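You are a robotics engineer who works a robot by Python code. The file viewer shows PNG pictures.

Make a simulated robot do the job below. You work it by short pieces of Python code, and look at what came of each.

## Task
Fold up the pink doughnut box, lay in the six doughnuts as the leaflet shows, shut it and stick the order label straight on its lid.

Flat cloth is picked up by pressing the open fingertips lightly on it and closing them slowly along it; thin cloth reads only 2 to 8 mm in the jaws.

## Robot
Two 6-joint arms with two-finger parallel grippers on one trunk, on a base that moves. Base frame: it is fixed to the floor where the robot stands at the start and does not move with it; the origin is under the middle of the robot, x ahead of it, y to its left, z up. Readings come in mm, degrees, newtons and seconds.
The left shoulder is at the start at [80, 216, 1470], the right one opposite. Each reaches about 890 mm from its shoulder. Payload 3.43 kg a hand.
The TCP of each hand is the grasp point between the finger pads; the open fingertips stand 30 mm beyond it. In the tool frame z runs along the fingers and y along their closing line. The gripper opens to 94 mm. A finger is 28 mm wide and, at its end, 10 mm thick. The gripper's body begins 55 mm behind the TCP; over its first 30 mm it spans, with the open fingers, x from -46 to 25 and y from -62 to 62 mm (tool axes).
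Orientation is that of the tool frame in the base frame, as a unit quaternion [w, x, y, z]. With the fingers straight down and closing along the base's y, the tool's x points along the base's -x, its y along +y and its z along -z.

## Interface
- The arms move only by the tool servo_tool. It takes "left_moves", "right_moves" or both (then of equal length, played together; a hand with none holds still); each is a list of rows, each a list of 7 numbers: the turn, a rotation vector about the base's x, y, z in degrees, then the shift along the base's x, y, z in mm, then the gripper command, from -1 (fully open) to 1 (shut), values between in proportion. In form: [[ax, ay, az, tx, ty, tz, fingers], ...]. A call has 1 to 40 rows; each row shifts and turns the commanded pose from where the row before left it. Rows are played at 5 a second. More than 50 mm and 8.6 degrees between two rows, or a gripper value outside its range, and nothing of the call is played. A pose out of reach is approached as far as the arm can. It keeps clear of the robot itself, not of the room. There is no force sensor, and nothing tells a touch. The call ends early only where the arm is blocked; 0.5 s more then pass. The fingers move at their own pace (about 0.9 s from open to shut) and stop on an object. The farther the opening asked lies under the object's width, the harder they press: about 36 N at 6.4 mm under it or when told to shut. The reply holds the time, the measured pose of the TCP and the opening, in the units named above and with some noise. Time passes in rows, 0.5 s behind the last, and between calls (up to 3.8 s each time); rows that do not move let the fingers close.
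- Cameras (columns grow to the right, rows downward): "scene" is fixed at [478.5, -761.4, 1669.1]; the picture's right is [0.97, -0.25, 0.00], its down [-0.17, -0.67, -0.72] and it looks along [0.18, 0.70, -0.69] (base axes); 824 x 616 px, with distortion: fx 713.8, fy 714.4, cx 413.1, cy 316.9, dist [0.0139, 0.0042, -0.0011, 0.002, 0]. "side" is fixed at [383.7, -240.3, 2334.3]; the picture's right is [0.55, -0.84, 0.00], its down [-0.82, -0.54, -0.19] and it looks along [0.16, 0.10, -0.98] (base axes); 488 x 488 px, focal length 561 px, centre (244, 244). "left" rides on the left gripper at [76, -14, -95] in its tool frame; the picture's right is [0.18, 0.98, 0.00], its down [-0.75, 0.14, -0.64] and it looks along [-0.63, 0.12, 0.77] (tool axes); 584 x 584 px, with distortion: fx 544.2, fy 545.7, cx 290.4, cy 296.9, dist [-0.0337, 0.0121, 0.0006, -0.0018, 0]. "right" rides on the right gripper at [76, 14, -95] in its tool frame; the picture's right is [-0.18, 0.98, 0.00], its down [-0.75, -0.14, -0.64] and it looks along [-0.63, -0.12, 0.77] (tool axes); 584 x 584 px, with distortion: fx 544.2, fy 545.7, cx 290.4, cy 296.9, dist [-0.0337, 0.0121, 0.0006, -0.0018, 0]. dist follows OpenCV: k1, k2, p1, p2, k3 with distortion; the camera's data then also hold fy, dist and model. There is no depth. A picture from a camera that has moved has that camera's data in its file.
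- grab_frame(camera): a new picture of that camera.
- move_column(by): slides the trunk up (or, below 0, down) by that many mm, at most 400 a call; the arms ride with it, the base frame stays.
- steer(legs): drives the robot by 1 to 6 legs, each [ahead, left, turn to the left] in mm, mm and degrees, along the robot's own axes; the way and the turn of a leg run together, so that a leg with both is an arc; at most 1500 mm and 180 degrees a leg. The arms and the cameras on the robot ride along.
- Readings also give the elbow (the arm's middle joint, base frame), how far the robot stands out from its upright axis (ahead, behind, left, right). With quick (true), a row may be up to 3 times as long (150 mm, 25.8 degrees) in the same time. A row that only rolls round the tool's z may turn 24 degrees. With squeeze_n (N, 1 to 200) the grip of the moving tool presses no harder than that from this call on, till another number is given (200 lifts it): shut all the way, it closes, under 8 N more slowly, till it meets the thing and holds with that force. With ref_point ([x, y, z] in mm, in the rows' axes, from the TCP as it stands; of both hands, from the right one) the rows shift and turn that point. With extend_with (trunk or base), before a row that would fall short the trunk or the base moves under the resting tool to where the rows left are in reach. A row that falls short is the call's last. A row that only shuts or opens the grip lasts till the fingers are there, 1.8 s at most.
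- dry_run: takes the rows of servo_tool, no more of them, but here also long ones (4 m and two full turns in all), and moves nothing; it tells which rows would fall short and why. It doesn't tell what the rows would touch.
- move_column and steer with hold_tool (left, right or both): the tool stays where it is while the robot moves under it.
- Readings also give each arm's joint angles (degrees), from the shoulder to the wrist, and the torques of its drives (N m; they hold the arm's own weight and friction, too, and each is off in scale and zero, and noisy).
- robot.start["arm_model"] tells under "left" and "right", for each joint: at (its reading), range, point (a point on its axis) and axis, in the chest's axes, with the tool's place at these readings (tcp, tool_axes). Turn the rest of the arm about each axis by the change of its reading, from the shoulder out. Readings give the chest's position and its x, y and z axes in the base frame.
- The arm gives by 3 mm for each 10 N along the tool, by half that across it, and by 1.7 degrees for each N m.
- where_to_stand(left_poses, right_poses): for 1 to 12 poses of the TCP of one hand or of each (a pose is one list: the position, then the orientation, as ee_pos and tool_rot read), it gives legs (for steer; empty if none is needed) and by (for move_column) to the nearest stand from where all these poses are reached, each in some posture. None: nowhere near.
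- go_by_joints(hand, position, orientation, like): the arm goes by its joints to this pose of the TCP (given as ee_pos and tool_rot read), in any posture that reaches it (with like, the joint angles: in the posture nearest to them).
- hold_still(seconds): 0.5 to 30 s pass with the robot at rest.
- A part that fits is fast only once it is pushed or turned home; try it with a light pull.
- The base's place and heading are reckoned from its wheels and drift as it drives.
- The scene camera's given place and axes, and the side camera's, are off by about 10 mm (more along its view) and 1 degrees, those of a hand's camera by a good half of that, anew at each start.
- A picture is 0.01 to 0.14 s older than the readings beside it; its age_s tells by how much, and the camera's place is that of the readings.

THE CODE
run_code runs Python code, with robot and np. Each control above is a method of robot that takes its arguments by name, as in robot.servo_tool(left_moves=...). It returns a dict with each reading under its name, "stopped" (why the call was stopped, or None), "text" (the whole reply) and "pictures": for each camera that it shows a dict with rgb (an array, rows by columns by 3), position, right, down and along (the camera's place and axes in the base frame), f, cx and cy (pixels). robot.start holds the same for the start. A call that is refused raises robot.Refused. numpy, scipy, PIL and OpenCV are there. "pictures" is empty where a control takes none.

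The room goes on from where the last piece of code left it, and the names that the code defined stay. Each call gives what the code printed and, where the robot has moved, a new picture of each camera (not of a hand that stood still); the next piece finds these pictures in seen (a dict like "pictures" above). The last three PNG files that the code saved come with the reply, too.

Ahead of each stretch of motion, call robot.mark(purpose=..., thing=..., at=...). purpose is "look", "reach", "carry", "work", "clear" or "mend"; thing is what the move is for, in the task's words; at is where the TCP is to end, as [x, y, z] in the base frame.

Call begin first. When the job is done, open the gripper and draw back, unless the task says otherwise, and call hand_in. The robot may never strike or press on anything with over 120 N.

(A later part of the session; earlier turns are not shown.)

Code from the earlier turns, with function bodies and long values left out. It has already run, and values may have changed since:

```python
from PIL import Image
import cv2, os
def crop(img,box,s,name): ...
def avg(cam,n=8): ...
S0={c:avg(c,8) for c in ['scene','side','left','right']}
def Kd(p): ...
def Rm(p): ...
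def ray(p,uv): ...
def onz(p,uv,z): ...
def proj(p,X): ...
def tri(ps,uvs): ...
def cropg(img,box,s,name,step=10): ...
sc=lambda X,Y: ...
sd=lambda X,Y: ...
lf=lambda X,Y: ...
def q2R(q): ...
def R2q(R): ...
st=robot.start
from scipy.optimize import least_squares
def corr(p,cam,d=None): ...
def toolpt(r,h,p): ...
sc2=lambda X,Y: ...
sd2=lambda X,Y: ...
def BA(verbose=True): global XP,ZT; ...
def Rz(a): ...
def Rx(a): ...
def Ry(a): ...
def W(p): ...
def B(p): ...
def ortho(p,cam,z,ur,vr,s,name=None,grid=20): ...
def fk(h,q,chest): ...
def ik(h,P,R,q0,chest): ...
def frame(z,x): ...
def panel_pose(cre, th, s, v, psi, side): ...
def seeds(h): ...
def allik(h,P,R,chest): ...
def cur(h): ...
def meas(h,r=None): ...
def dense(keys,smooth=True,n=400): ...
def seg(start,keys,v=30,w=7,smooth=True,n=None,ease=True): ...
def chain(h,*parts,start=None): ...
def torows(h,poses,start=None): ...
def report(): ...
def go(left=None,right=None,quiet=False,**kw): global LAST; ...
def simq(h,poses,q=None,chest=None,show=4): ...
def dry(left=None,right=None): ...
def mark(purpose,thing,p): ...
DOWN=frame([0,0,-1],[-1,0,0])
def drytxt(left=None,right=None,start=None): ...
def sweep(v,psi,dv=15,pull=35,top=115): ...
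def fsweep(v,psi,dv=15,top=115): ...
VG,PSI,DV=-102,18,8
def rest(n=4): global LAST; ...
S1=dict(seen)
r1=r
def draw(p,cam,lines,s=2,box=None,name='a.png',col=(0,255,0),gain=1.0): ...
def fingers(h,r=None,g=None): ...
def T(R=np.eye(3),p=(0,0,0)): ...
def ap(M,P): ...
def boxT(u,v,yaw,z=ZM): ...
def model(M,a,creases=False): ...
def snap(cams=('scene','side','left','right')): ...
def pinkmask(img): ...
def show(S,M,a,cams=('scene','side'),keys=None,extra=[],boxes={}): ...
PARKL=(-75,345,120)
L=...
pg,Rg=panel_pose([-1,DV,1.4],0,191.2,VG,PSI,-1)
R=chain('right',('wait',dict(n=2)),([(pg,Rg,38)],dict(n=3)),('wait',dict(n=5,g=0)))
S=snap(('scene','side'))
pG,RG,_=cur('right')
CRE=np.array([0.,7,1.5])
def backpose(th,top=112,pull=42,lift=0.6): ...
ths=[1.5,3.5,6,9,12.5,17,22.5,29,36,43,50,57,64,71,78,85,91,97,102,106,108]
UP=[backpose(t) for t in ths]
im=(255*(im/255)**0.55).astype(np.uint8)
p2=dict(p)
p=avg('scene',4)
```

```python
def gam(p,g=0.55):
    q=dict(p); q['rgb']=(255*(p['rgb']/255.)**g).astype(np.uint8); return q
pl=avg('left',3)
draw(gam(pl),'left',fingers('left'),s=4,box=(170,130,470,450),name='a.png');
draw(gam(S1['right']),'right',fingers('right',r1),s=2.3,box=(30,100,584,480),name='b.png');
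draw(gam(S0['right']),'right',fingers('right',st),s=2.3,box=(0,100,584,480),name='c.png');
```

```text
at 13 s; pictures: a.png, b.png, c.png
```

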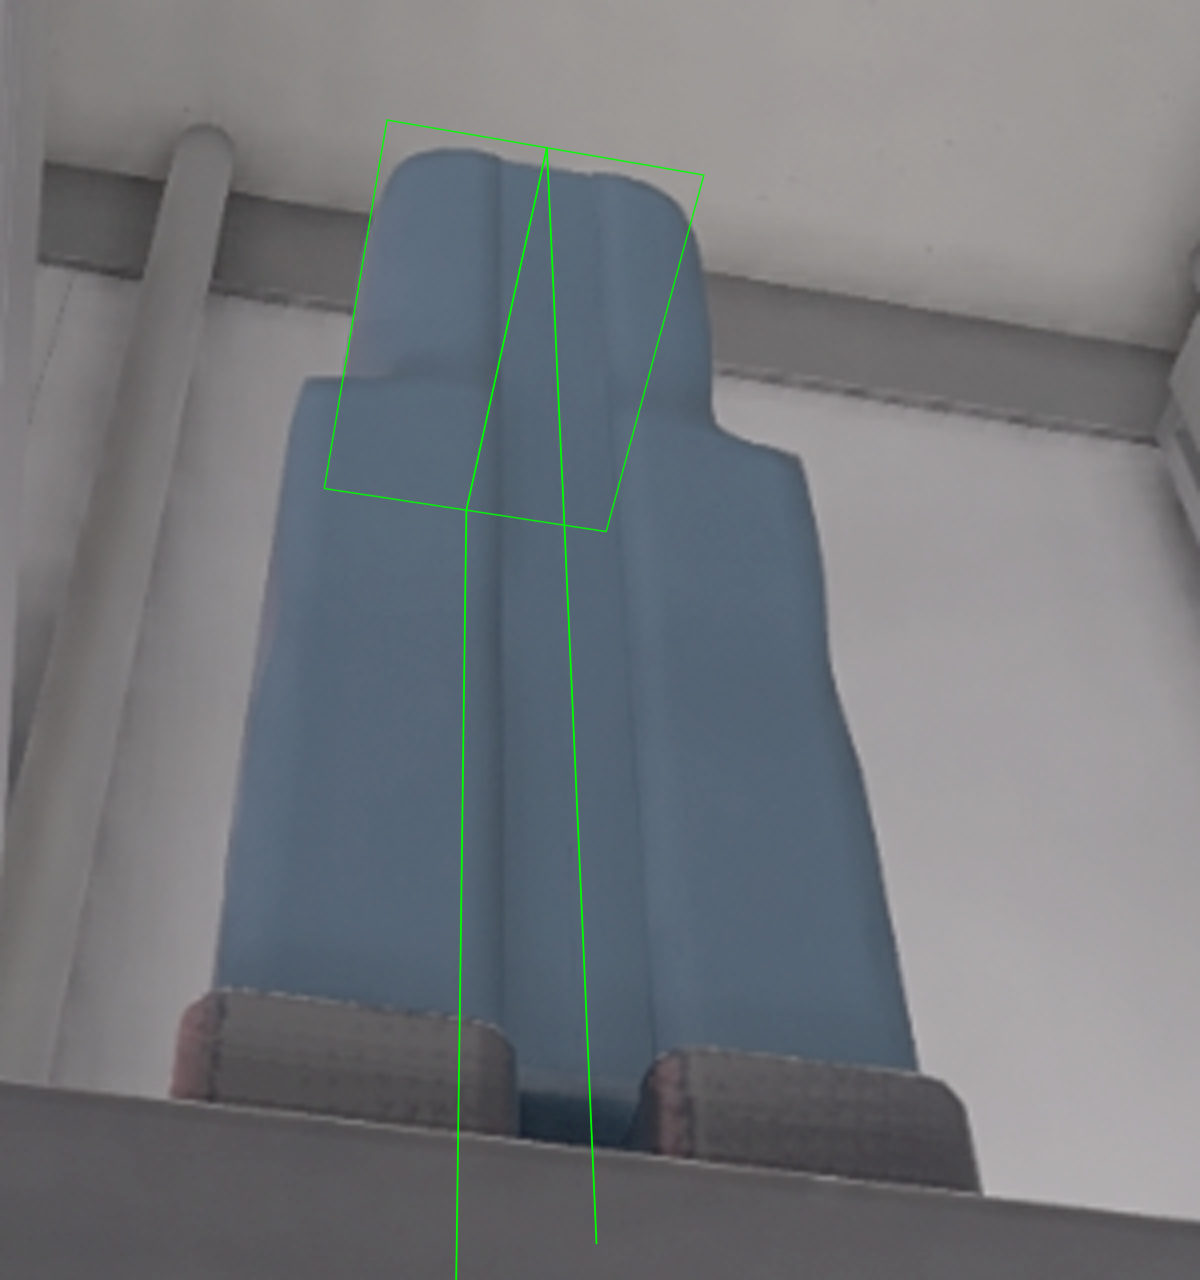

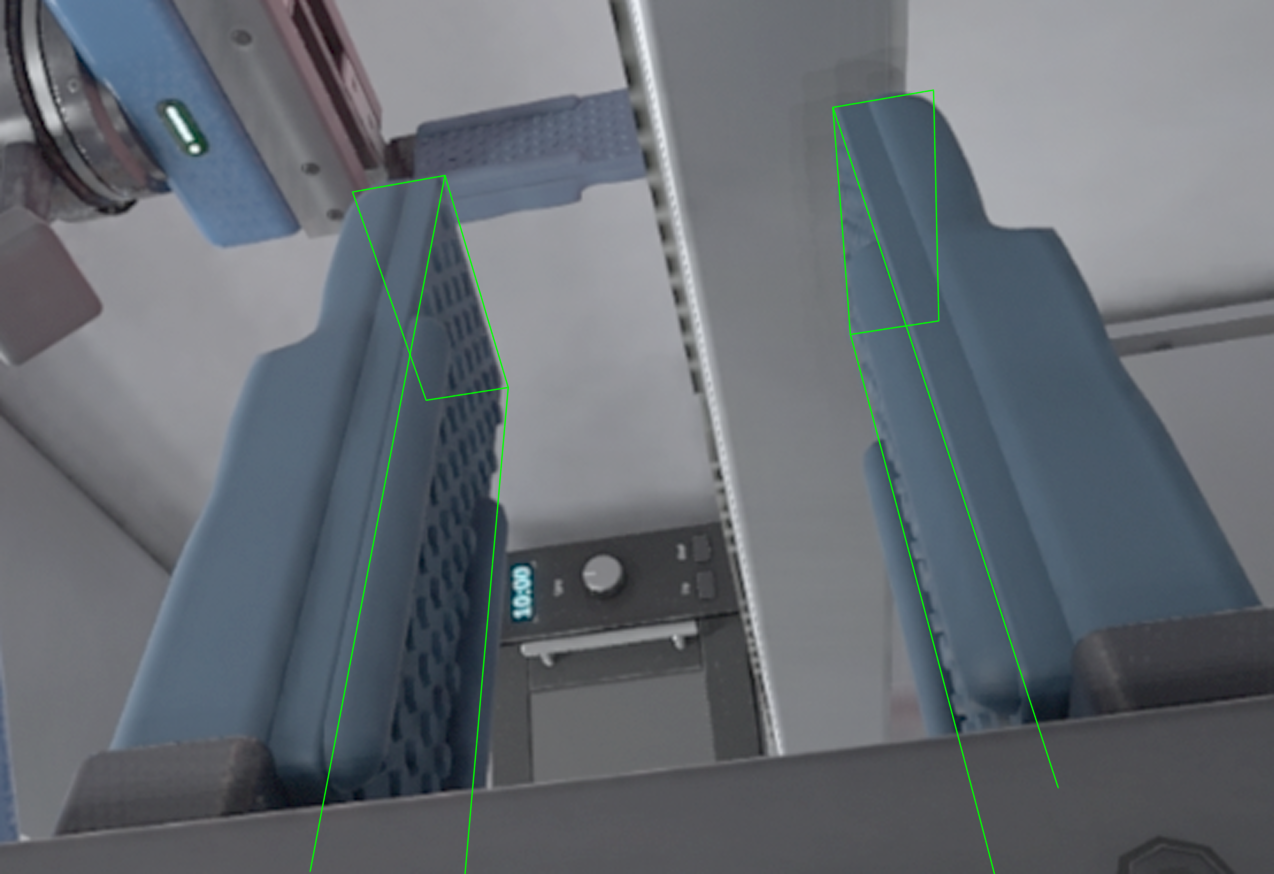

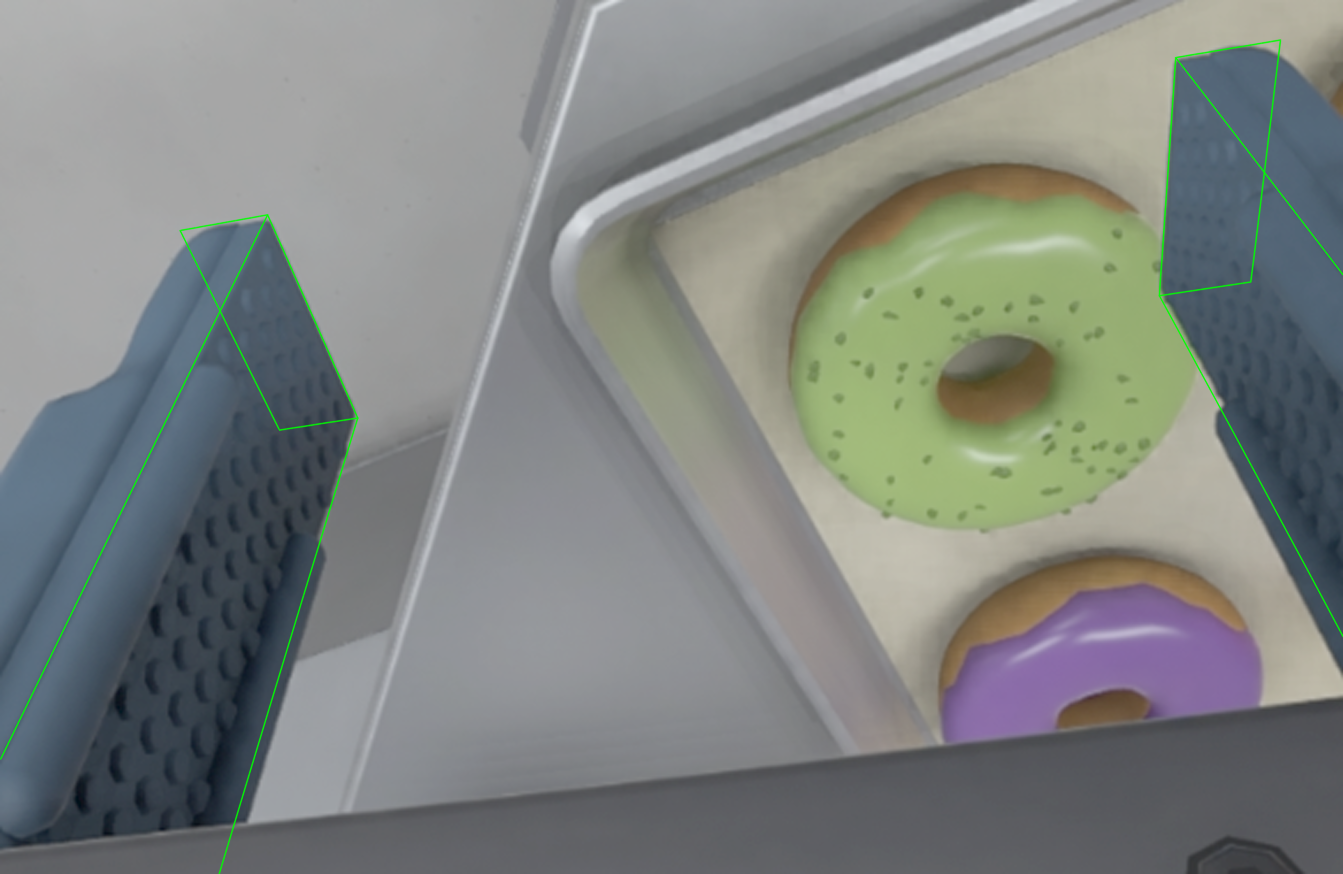

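```python
def backpose(th,top=118,pull=50,extra=0):
    k=np.clip((th-35)/(top-35),0,1); Q=Ry(th)
    lift=0.8*min(1,th/20)+(178*(1-np.sin(np.radians(th))) if th>90 else 0)-extra
    return CRE+[-pull*k,0,lift]+Q@(pG-CRE),Q@RG,0
ths=[1.5,4,7,10,12.5,15,17.5,20,23,27,32,38,45,52,59,66,73,80,87,93,98,102,104]
UP=[backpose(t) for t in ths]
simq('right',UP,show=0); print(drytxt(right=UP))
mark('work','doughnut box back wall',UP[-1][0])
r=go(right=UP)
def boxfromback(cre,ang): return T(p=cre)@T(Ry(ang))@T(p=(-89,0,0))
S=snap(('scene','side'))
show(S,boxfromback(CRE+[-41.5,0,2],100),{'B':100},cams=('scene','side'),extra=fingers('right'),boxes={'scene':((110,50,520,450),3.2)})
```

```text
right rows 23 worst margin (np.float64(1.6), 21, array([ -26.3,   38.4,    0. ,   68.4,   21.8, -113.4,  -69.3])) err 0.0 max step 20.0
every row is in reach
left at [-75.9 344.2 121.5] err [-0.9 -0.8  1.5] rot err [-0.  -0.2 -0. ] g 0.0 q [46.1, 6.2, 0.0, 107.4, 0.1, -113.4, -30.9] tq [0.08, 11.71, -0.93, 5.9, -0.06, -0.05, -0.13]
right at [  4.3 -93.3 195.2] err [-0.5  0.7  1.1] rot err [ 0.1 -0.4  0.2] g 7.2 q [-26.1, 40.1, 0.0, 65.6, 22.4, -113.8, -69.5] tq [-1.09, 15.89, -0.33, 4.05, 0.18, -0.71, 0.19]
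t 18.4 chest [-0.4, -0.6, 1469.5] stopped None
at 18 s; pictures: scene, right, side, a.png, b.png
```

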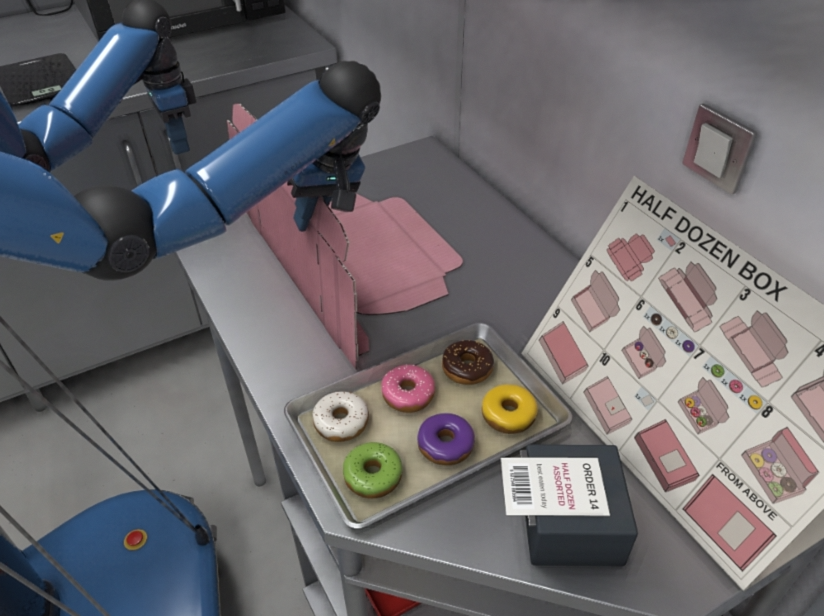

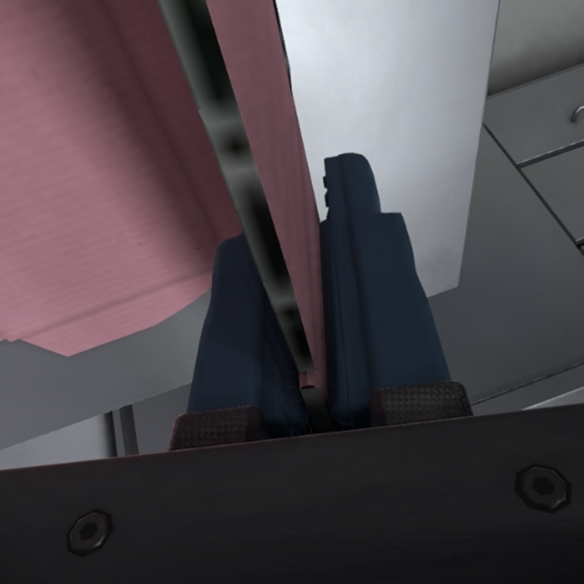

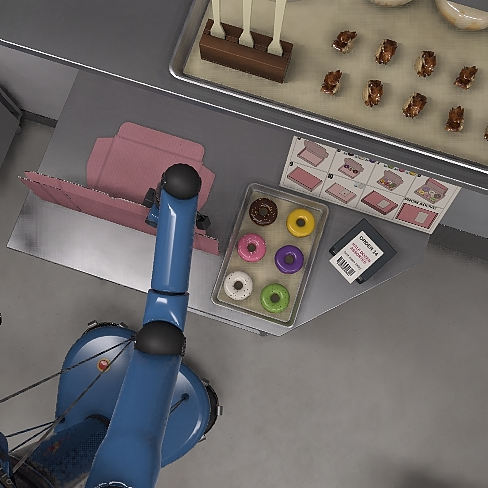

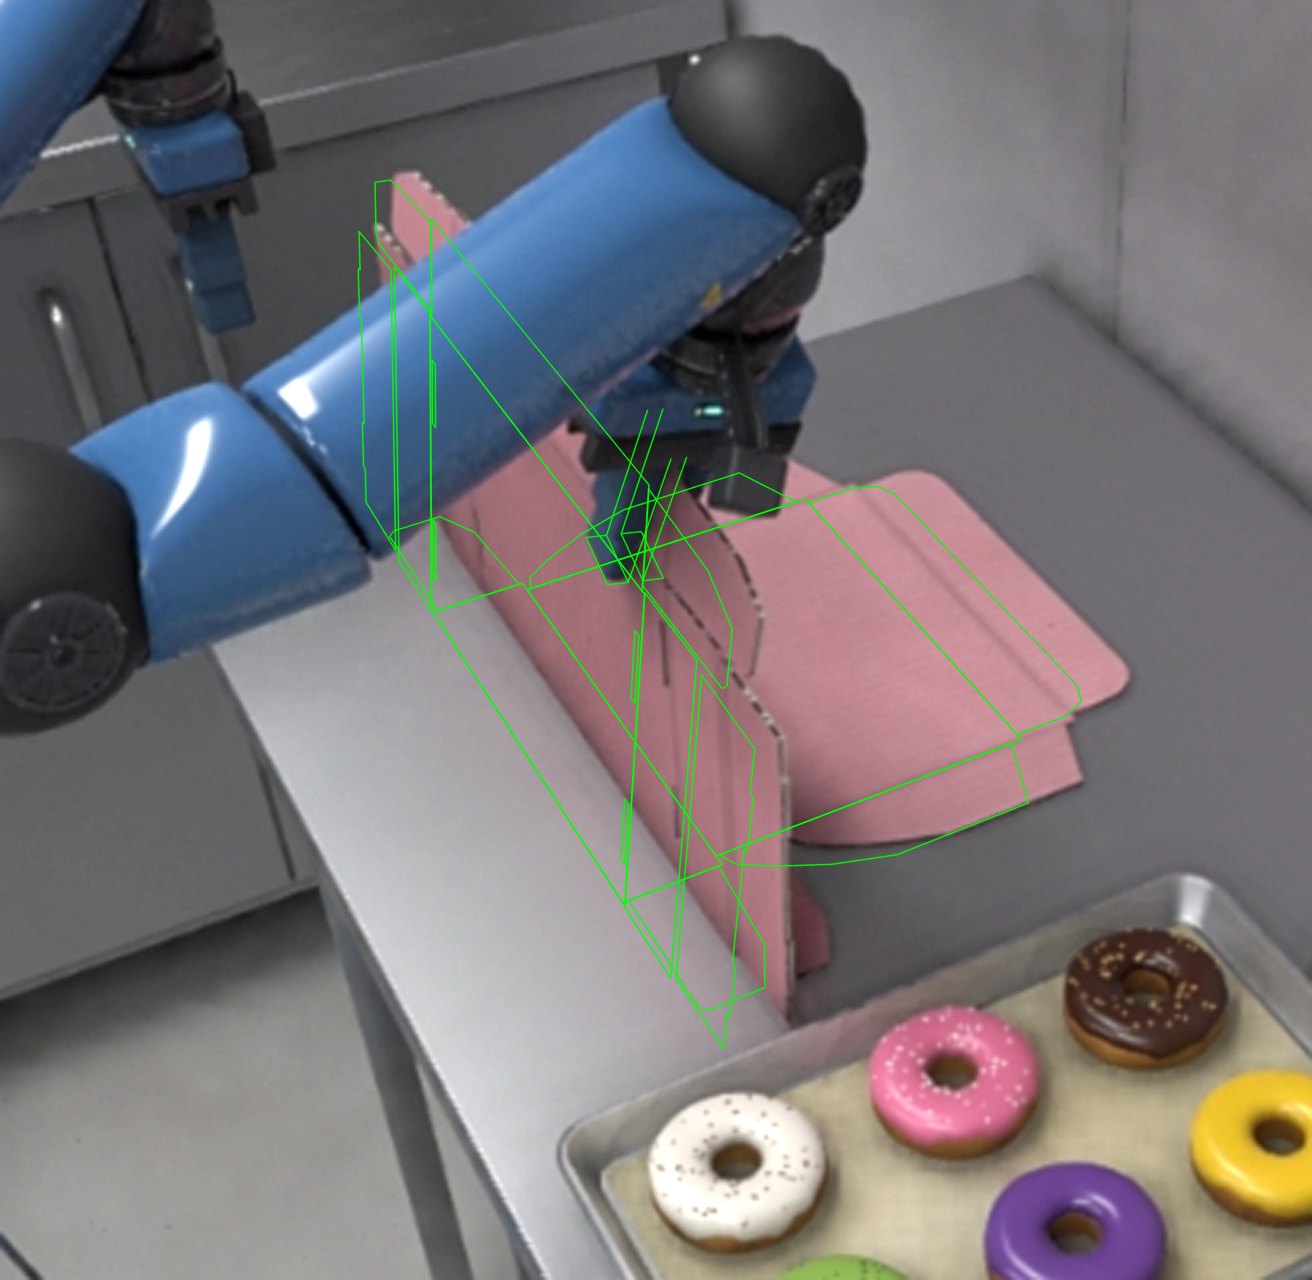

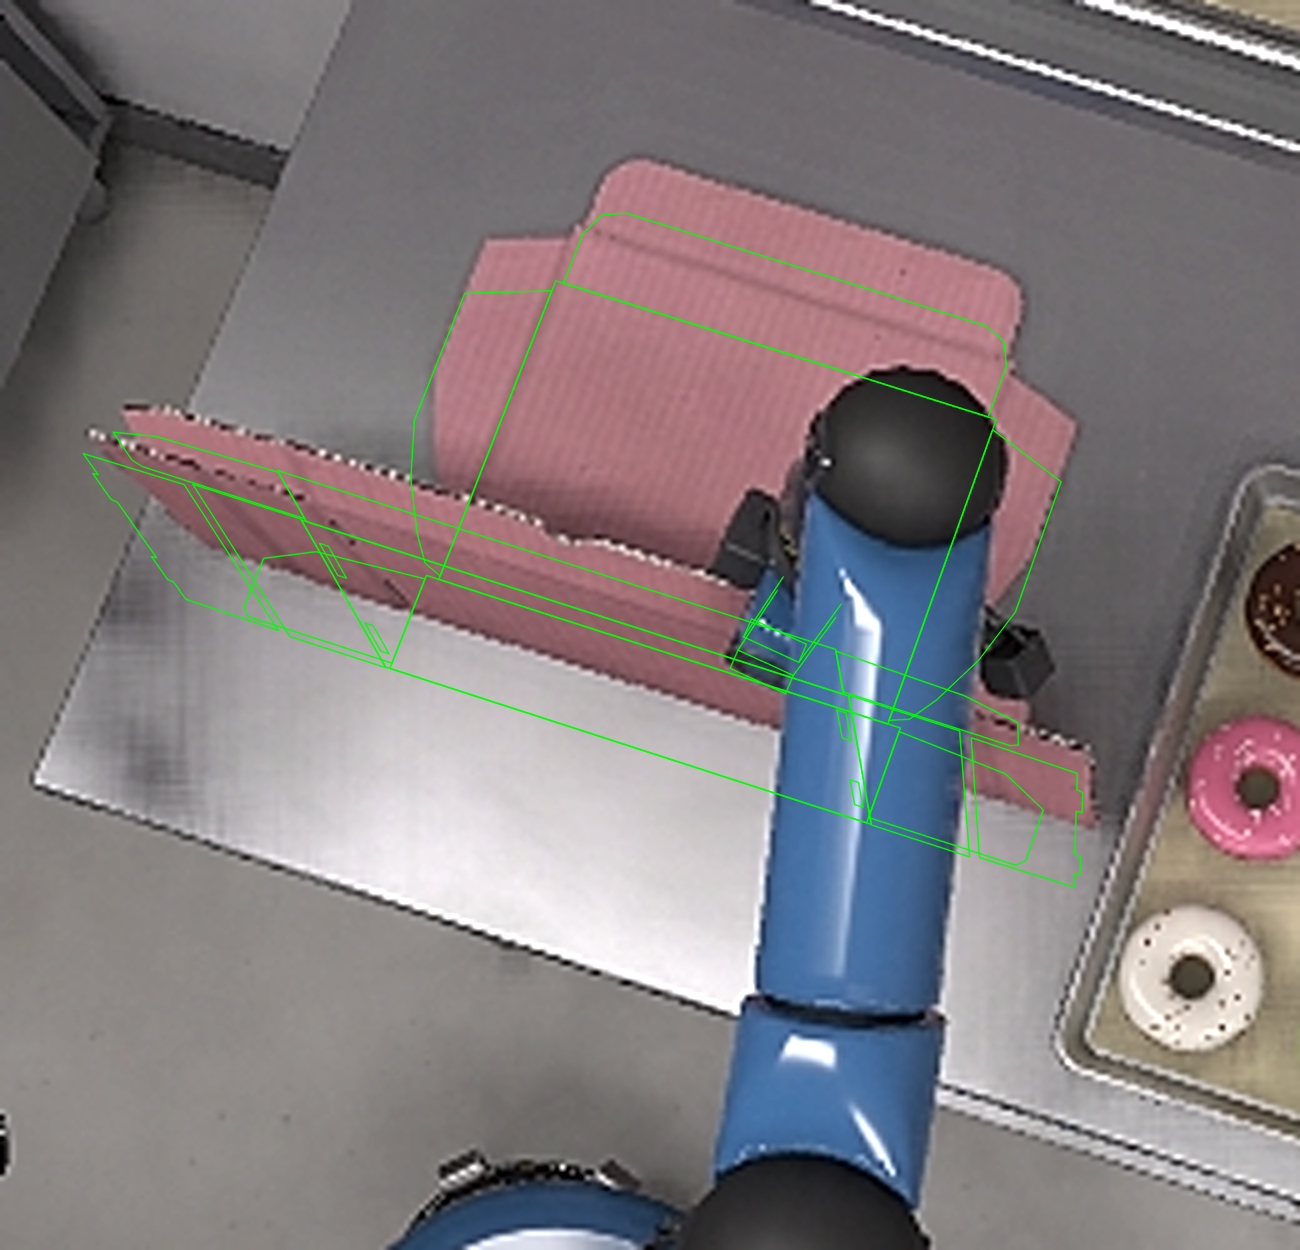

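```python
FC0=np.array([-178.,7,1.5])
def fcpose(th,uf,hf,g=0):
    Q=Ry(th); return np.array([uf,7,hf])+Q@(pG-FC0),Q@RG,g
print(cur('right')[0],fcpose(104,1.6,180.3)[0])
ov=[fcpose(th,uf,178*np.sin(np.radians(th-11))+2.6) for th,uf in [(107,1),(112,-3),(117,-9),(120,-13),(121,-14)]]
ov+=[ov[-1]]
ret=[fcpose(th,uf,max(178*np.sin(np.radians(th-11))+2.6,0) if th>101 else 180.6) for th,uf in [(118,-10),(112,1),(105,12),(98,14),(91,2),(84,-18.6)]]
ret+=[fcpose(th,-178*np.cos(np.radians(th)),178*np.sin(np.radians(th))+2.2) for th in (77,70,63,57,53)]
simq('right',ov+ret,show=1); print(drytxt(right=ov+ret))
```

```text
[  4.8 -94.  194.1] [  4.9 -94.  194.1]
   0 [  5.1 -94.  193.2] [ -25.9   42.5    0.    60.    22.9 -114.   -69.3] 0.0 elbow [-250.5 -216.5  347.4]
   1 [  2.2 -94.  190.5] [ -25.7   45.3    0.    53.2   24.  -114.9  -68.9] 0.0 elbow [-239.  -215.5  361. ]
   2 [ -2.6 -94.  186.4] [ -25.5   48.     0.    46.    25.  -115.3  -68.8] 0.0 elbow [-228.4 -214.5  374.8]
   3 [ -6.  -94.  183.2] [ -25.4   49.9    0.    41.    25.4 -115.2  -69. ] 0.0 elbow [-221.5 -213.7  384.5]
   4 [ -6.8 -94.  182.1] [ -25.4   50.7    0.    38.8   25.5 -114.9  -69.2] 0.0 elbow [-218.6 -213.4  388.8]
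   5 [ -6.8 -94.  182.1] [ -25.4   50.7    0.    38.8   25.5 -114.9  -69.2] 0.0 elbow [-218.6 -213.4  388.8]
   6 [ -3.4 -94.  185.4] [ -25.5   48.7    0.    44.2   25.1 -115.2  -68.9] 0.0 elbow [-225.8 -214.2  378.3]
   7 [  6.2 -94.  190.5] [ -25.6   46.2    0.    51.4   23.8 -114.1  -69.4] 0.0 elbow [-235.1 -215.1  365.8]
   8 [ 15.6 -94.  193.9] [ -25.8   43.4    0.    58.8   22.1 -111.9  -70.4] 0.0 elbow [-246.7 -216.1  351.6]
   9 [ 15.9 -94.  194.7] [ -26.3   39.     0.    67.8   20.5 -109.9  -71.1] 0.0 elbow [-265.8 -217.8  331.2]
   10 [  2.1 -94.  194.8] [ -27.    32.6    0.    79.5   18.8 -108.3  -71.4] 0.0 elbow [-296.  -220.6  304.4]
   11 [-20.2 -94.  194.7] [ -28.2   25.5    0.    91.3   16.9 -106.1  -71.7] 0.0 elbow [-333.1 -224.6  278.5]
   12 [-43.3 -94.  189.5] [ -29.5   18.3    0.   100.8   14.6 -101.7  -72.6] 0.0 elbow [-373.5 -230.3  257.2]
   13 [-65.8 -94.  182.8] [-31.1  11.1   0.  108.5  12.1 -95.5 -73.5] 0.0 elbow [-415.6 -238.   241.2]
   14 [-87.3 -94.  173.4] [-33.    3.9   0.  114.1   9.3 -87.2 -74.4] 0.0 elbow [-459.3 -248.4  230.6]
   15 [-104.8  -94.   163.3] [-34.9  -2.3   0.  117.3   6.8 -78.5 -74.8] 0.0 elbow [-496.6 -259.6  226.1]
   16 [-115.7  -94.   155.6] [-36.3  -6.3   0.  118.5   5.  -72.  -74.8] 0.0 elbow [-520.4 -268.2  225.4]
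right rows 17 worst margin (np.float64(-0.3), 2, array([ -25.5,   48. ,    0. ,   46. ,   25. , -115.3,  -68.8])) err 0.0 max step 11.8
every row is in reach
at 18 s; pictures: scene, side
```

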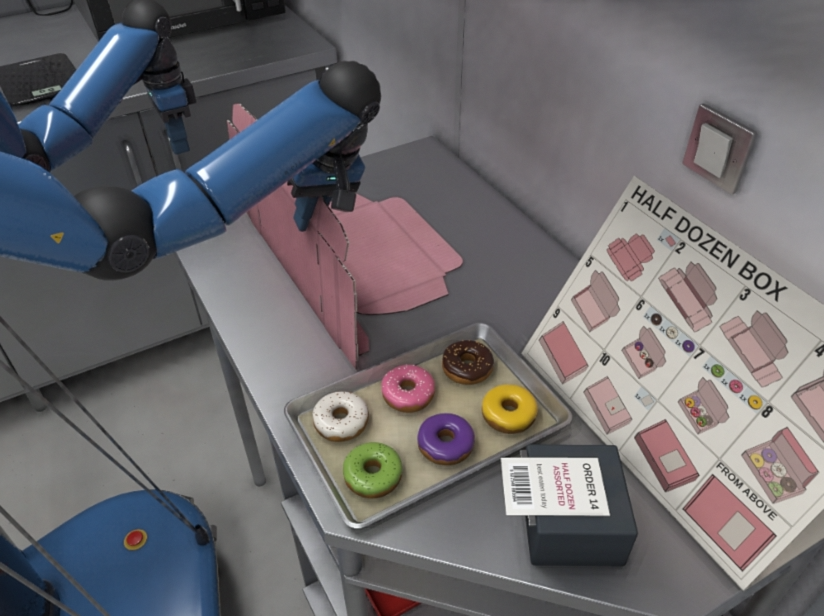

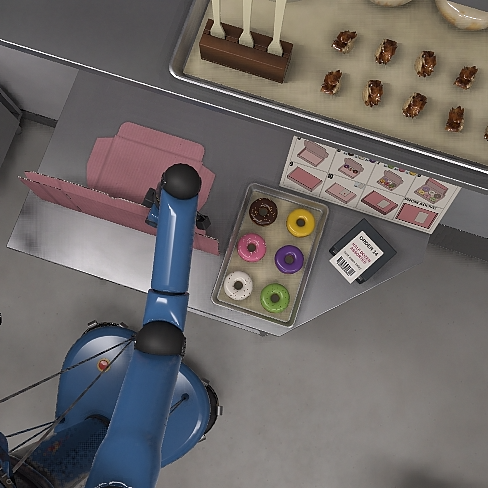

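```python
ov=[fcpose(th,uf,178*np.sin(np.radians(th-11))+2.6) for th,uf in [(107,3),(112,2),(117,-2),(120,-5),(121,-6)]]
ret=[fcpose(th,uf,max(178*np.sin(np.radians(th-11))+2.6,0) if th>101 else 180.6) for th,uf in [(118,-2),(112,6),(105,14),(98,14),(91,2),(84,-18.6)]]
ret+=[fcpose(th,-178*np.cos(np.radians(th)),178*np.sin(np.radians(th))+2.2) for th in (77,70,63,57,53)]
simq('right',ov+ret,show=0)
mark('work','doughnut box back wall',ov[-1][0])
r=go(right=ov); Spk=snap(('scene','side')); rpk=r
mark('work','doughnut box back wall',ret[-1][0])
if not r['stopped']: r=go(right=ret)
S=snap(('scene','side'))
show(Spk,boxfromback([-67,7,2.5],110),{'B':110,'F':11},cams=('scene',),boxes={'scene':((110,50,520,450),3.2)}); os.rename('a.png','c.png'); Image.open('c.png').save('c.png')
show(S,boxfromback([0,7,2],53),{'B':85},cams=('scene','side'),boxes={'scene':((110,50,520,450),3.2)})
```

```text
right rows 16 worst margin (np.float64(1.1), 1, array([ -25.6,   46.5,    0. ,   50.9,   23.8, -113.9,  -69.5])) err 0.0 max step 11.8
left at [-75.9 344.2 121.6] err [-0.9 -0.8  1.6] rot err [-0.  -0.2 -0. ] g 0.0 q [46.1, 6.2, 0.0, 107.4, 0.1, -113.4, -30.9] tq [0.01, 11.42, -0.91, 5.84, -0.06, -0.02, -0.13]
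right at [  1.  -93.8 183.3] err [-0.2  0.2  1.2] rot err [ 0.2 -0.1 -0. ] g 7.0 q [-25.1, 53.2, 0.0, 33.9, 25.2, -112.6, -70.5] tq [-1.56, 19.39, -0.27, 4.16, 0.38, -0.66, 0.24]
t 19.7 chest [-0.5, -0.7, 1469.5] stopped None
left at [-74.4 345.3 121.3] err [0.6 0.3 1.3] rot err [-0.  -0.2 -0. ] g 0.0 q [46.1, 6.2, 0.0, 107.4, 0.1, -113.4, -30.9] tq [-0.02, 10.97, -0.91, 5.83, -0.08, 0.02, -0.12]
right at [-115.   -93.   154.5] err [ 0.8  1.  -1.1] rot err [ 0.1 -0.1  0.1] g 7.0 q [-36.4, -6.6, 0.0, 118.7, 5.0, -71.8, -74.7] tq [-0.87, 7.43, -0.49, 6.31, 0.12, 0.66, 0.04]
t 22.6 chest [1.1, -0.2, 1468.5] stopped None
at 23 s; pictures: scene, right, side, c.png, a.png, b.png
```

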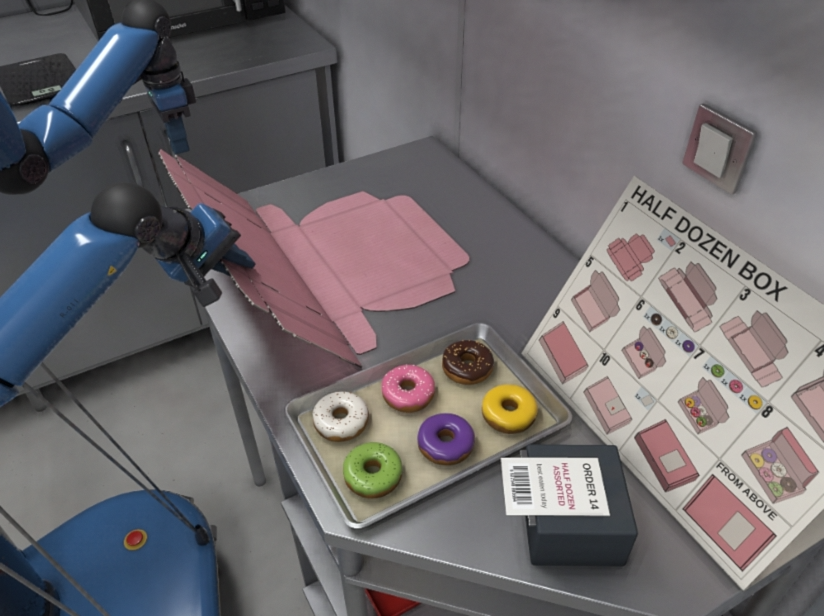

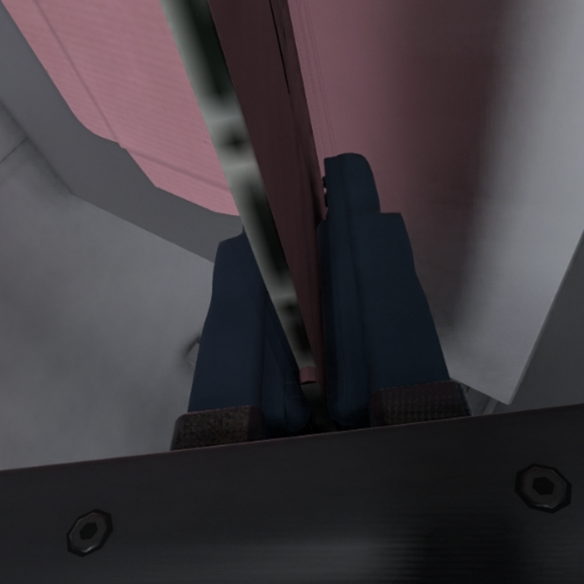

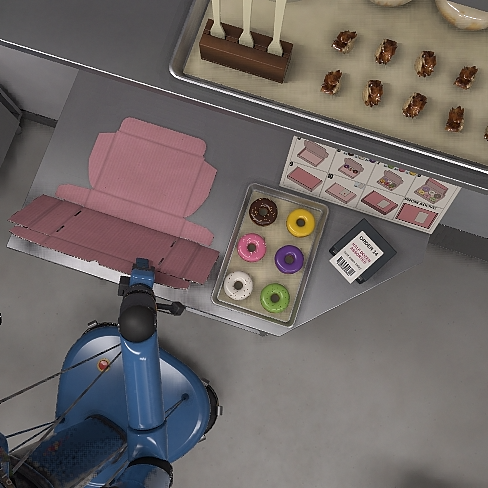

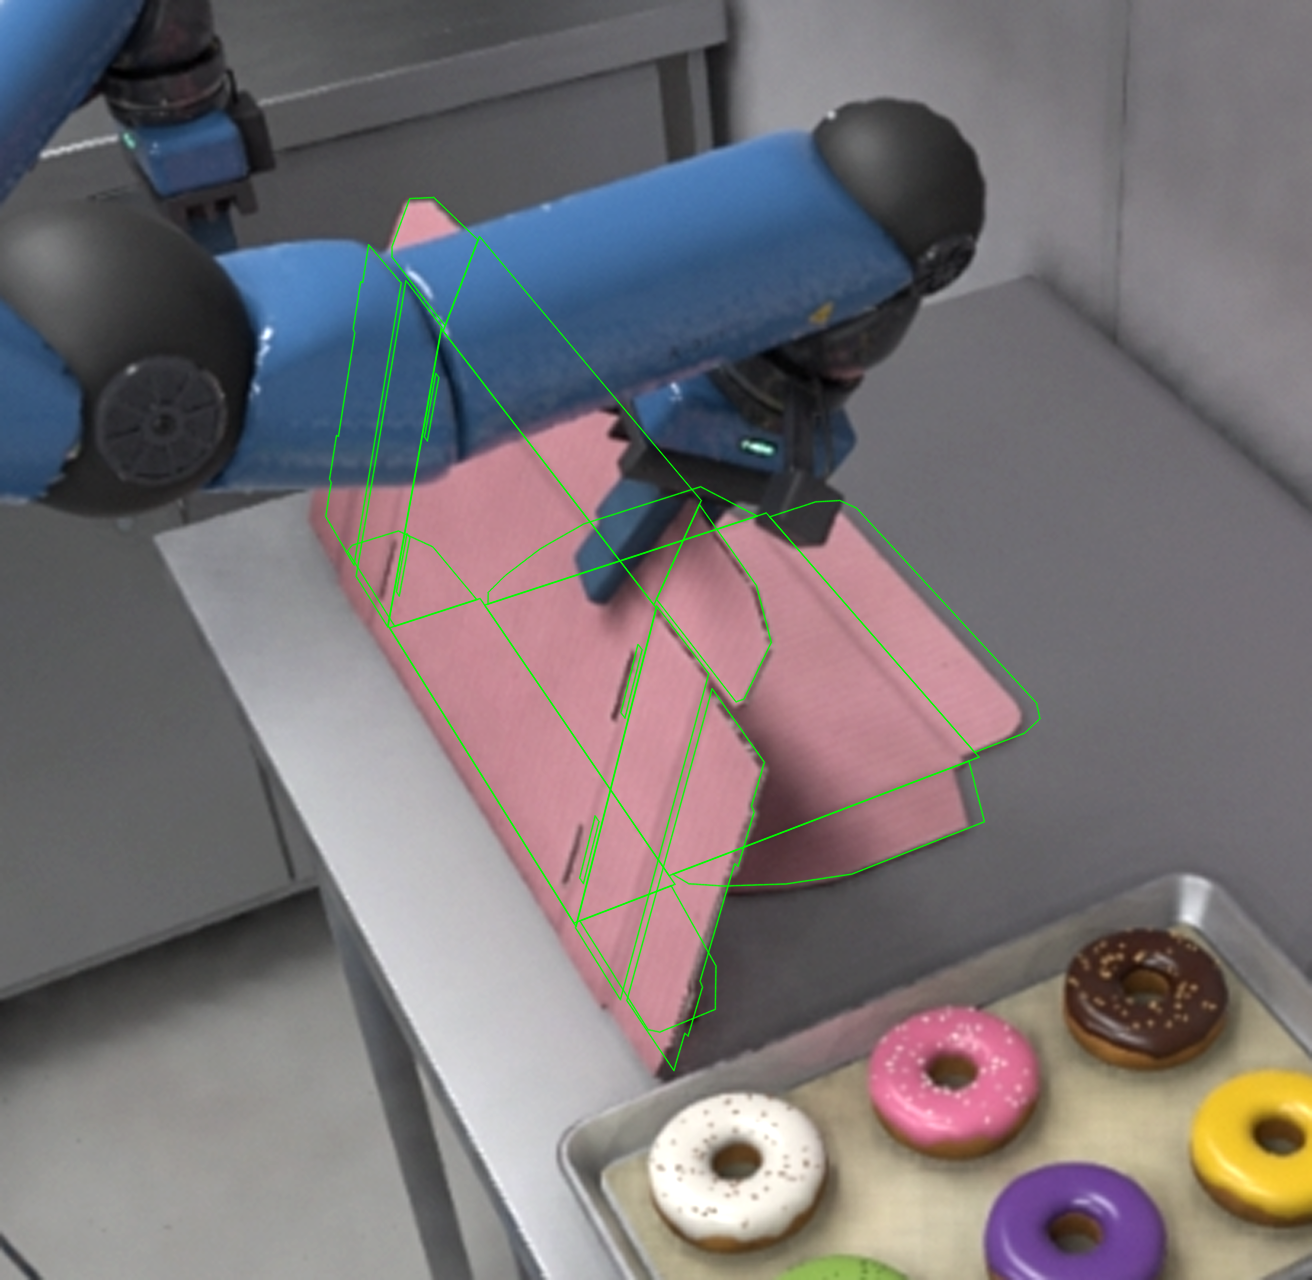

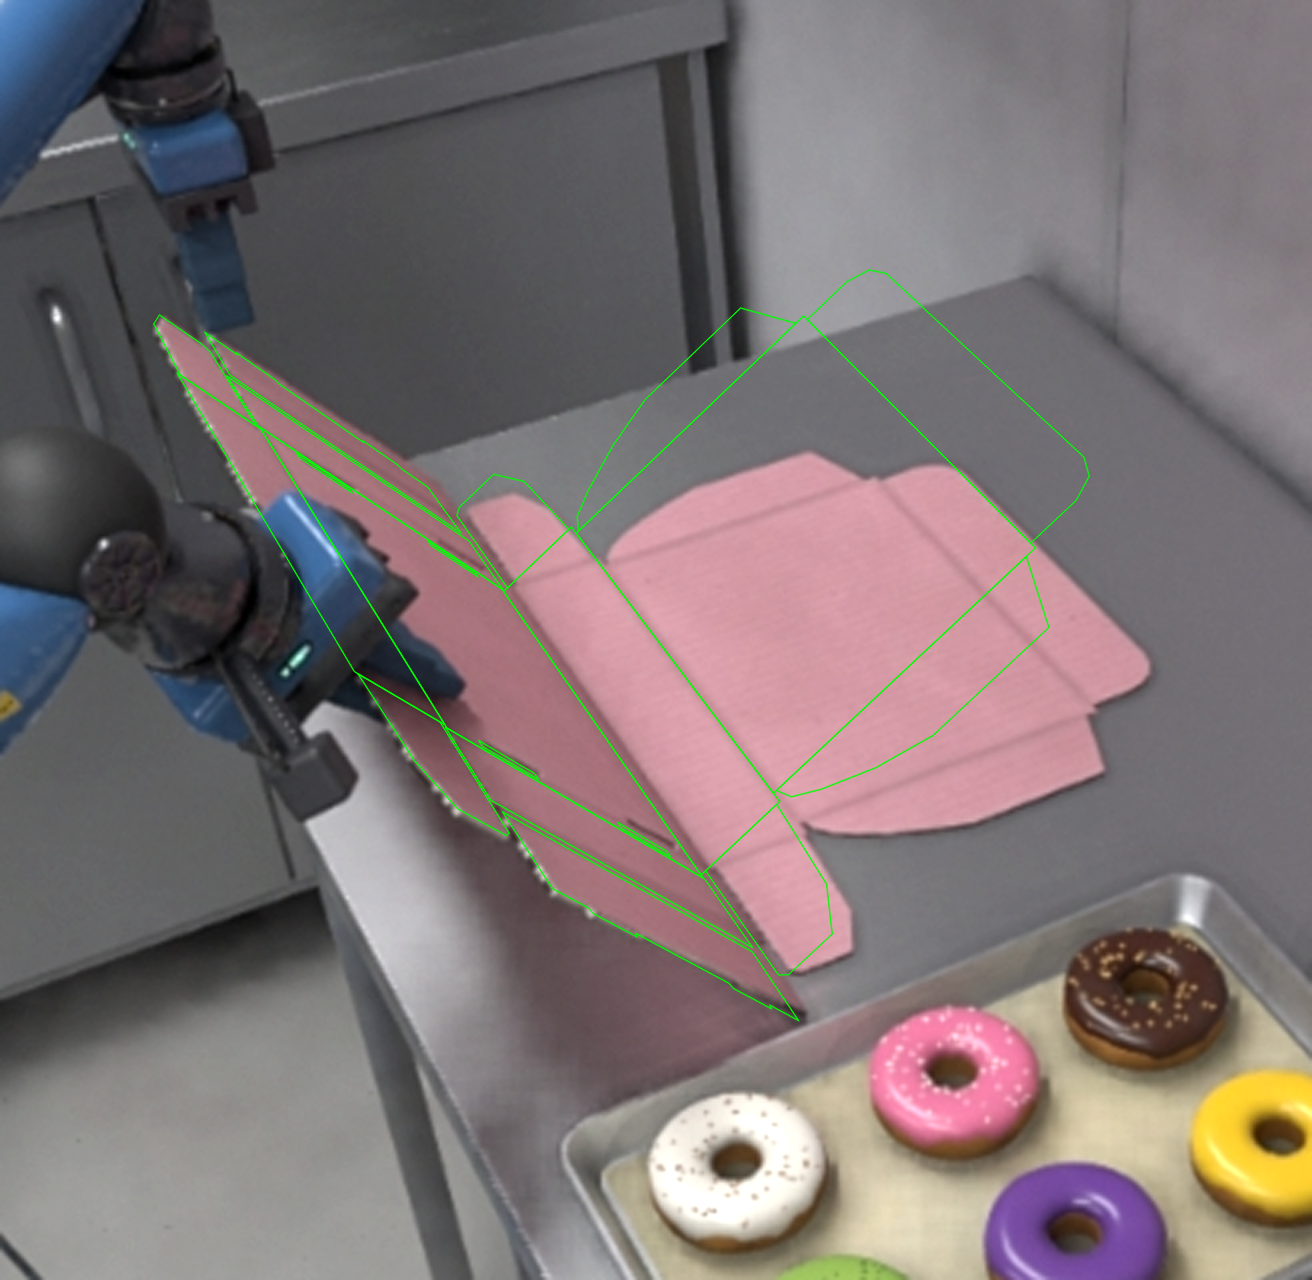

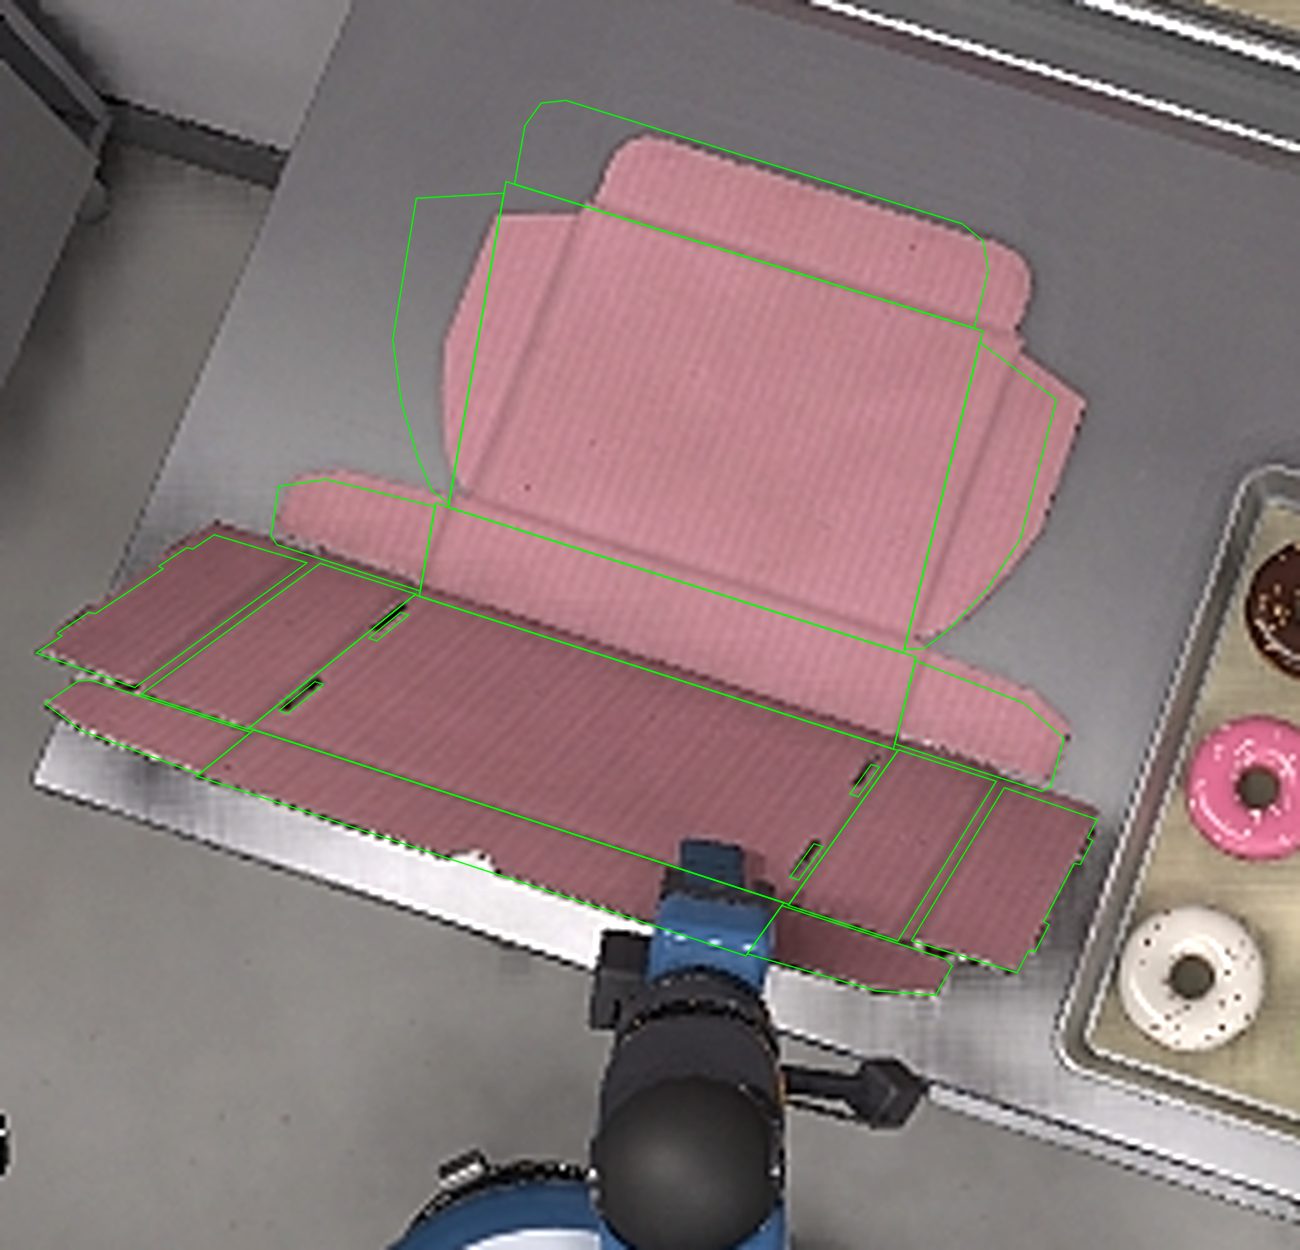

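```python
S3={c:avg(c,4) for c in('scene','side')}
def edgefit(S,build,x0,sig,cams=('scene','side'),keys=None,iters=4,rad=4,verbose=True):
    """fit parameters to pink/grey silhouette edges"""
    x=np.array(x0,float); PM={}
    for c in cams:
        f=cv2.GaussianBlur(S[c]['rgb'].astype(np.float32),(0,0),0.5); PM[c]=(f[...,0]-f[...,1],f[...,2]-f[...,0],f.mean(2))
    from scipy.ndimage import map_coordinates as mc
    Q={c:corr(S[c],c) for c in cams}
    def pts(x):
        M,a=build(x); m=model(M,a); P=[];D=[]
        for k,L in m.items():
            if k.startswith('slot') or k=='base' or (keys and k not in keys): continue
            L0=M0[k]
            for i in range(len(L)-1):
                n=int(np.linalg.norm(L0[i+1]-L0[i])/7)
                for t in (np.arange(n)+.5)/max(n,1): P.append(L[i]*(1-t)+L[i+1]*t); D.append(L[i+1]-L[i])
        return np.array(P),np.array(D)
    M0=model(np.eye(4),{})
    for it in range(iters):
        P,D=pts(x); obs=[]; rr=rad if it<iters-1 else max(2,rad/2)
        for c in cams:
            uv=proj(Q[c],W(P)); d=proj(Q[c],W(P+D/np.linalg.norm(D,axis=1)[:,None]))-uv; n=np.c_[-d[:,1],d[:,0]]; n/=np.linalg.norm(n,axis=1)[:,None]+1e-9
            k=1 if c in('scene','side') else 3
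            ts=np.arange(-rr-2,rr+2.01,.25)*k; pp=uv[:,None]+n[:,None]*ts[None,:,None]
            v=mc(PM[c][0],[pp[...,1],pp[...,0]],order=1,mode='nearest'); bl=mc(PM[c][1],[pp[...,1],pp[...,0]],order=1,mode='nearest'); br=mc(PM[c][2],[pp[...,1],pp[...,0]],order=1,mode='nearest')
            for i in range(len(P)):
                a,b=v[i,:4].mean(),v[i,-4:].mean()
                if min(a,b)>9 or max(a,b)<20 or bl[i].max()>14 or min(br[i,:4].mean(),br[i,-4:].mean())<62: continue
                s=np.sign(v[i]-(a+b)/2); j=np.nonzero(s[1:]!=s[:-1])[0]
                if len(j)!=1: continue
                j=j[0]; t=ts[j]+((a+b)/2-v[i,j])/(v[i,j+1]-v[i,j])*.25*k
                obs.append((c,i,uv[i]+n[i]*t,n[i]/k))
        def res(x):
            P,_=pts(x); U={c:proj(Q[c],W(P)) for c in cams}
            return np.r_[[(U[c][i]-u)@n for c,i,u,n in obs],(x-np.array(x0))/np.array(sig)]
        s=least_squares(res,x,loss='cauchy',f_scale=0.5); x=s.x
    sd=np.sqrt(np.diag(np.linalg.inv(s.jac.T@s.jac)))*0.5
    if verbose: print('fit',np.round(x,1).tolist(),'sd',np.round(sd,1).tolist(),'n',len(obs),'med',np.round(np.median(np.abs(s.fun[:len(obs)])),2))
    return x
def b1(x): return T(Rz(x[3])@Rx(x[4]),x[:3])@T(Ry(x[5]))@T(p=(-89,0,0)),{'F':x[6],'B':x[7],'lid':x[8],'tuck':x[9],'sL':x[10],'sR':x[11]}
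x=edgefit(S3,b1,[4,7,3,0,0,52,1,52,0,0,0,0],[10,5,5,2,2,10,10,20,20,20,10,10])
show(S3,*b1(x),boxes={'scene':((110,110,520,420),3.4)})
```

```text
fit [5.2, 7.6, 3.6, -0.0, -0.0, 51.2, 2.2, 50.2, 0.9, -0.1, 0.6, 0.2] sd [0.2, 0.2, 0.7, 0.0, 0.1, 0.2, 0.9, 0.9, 0.9, 0.7, 0.2, 0.4] n 391 med 0.12
at 23 s; pictures: a.png, b.png
```

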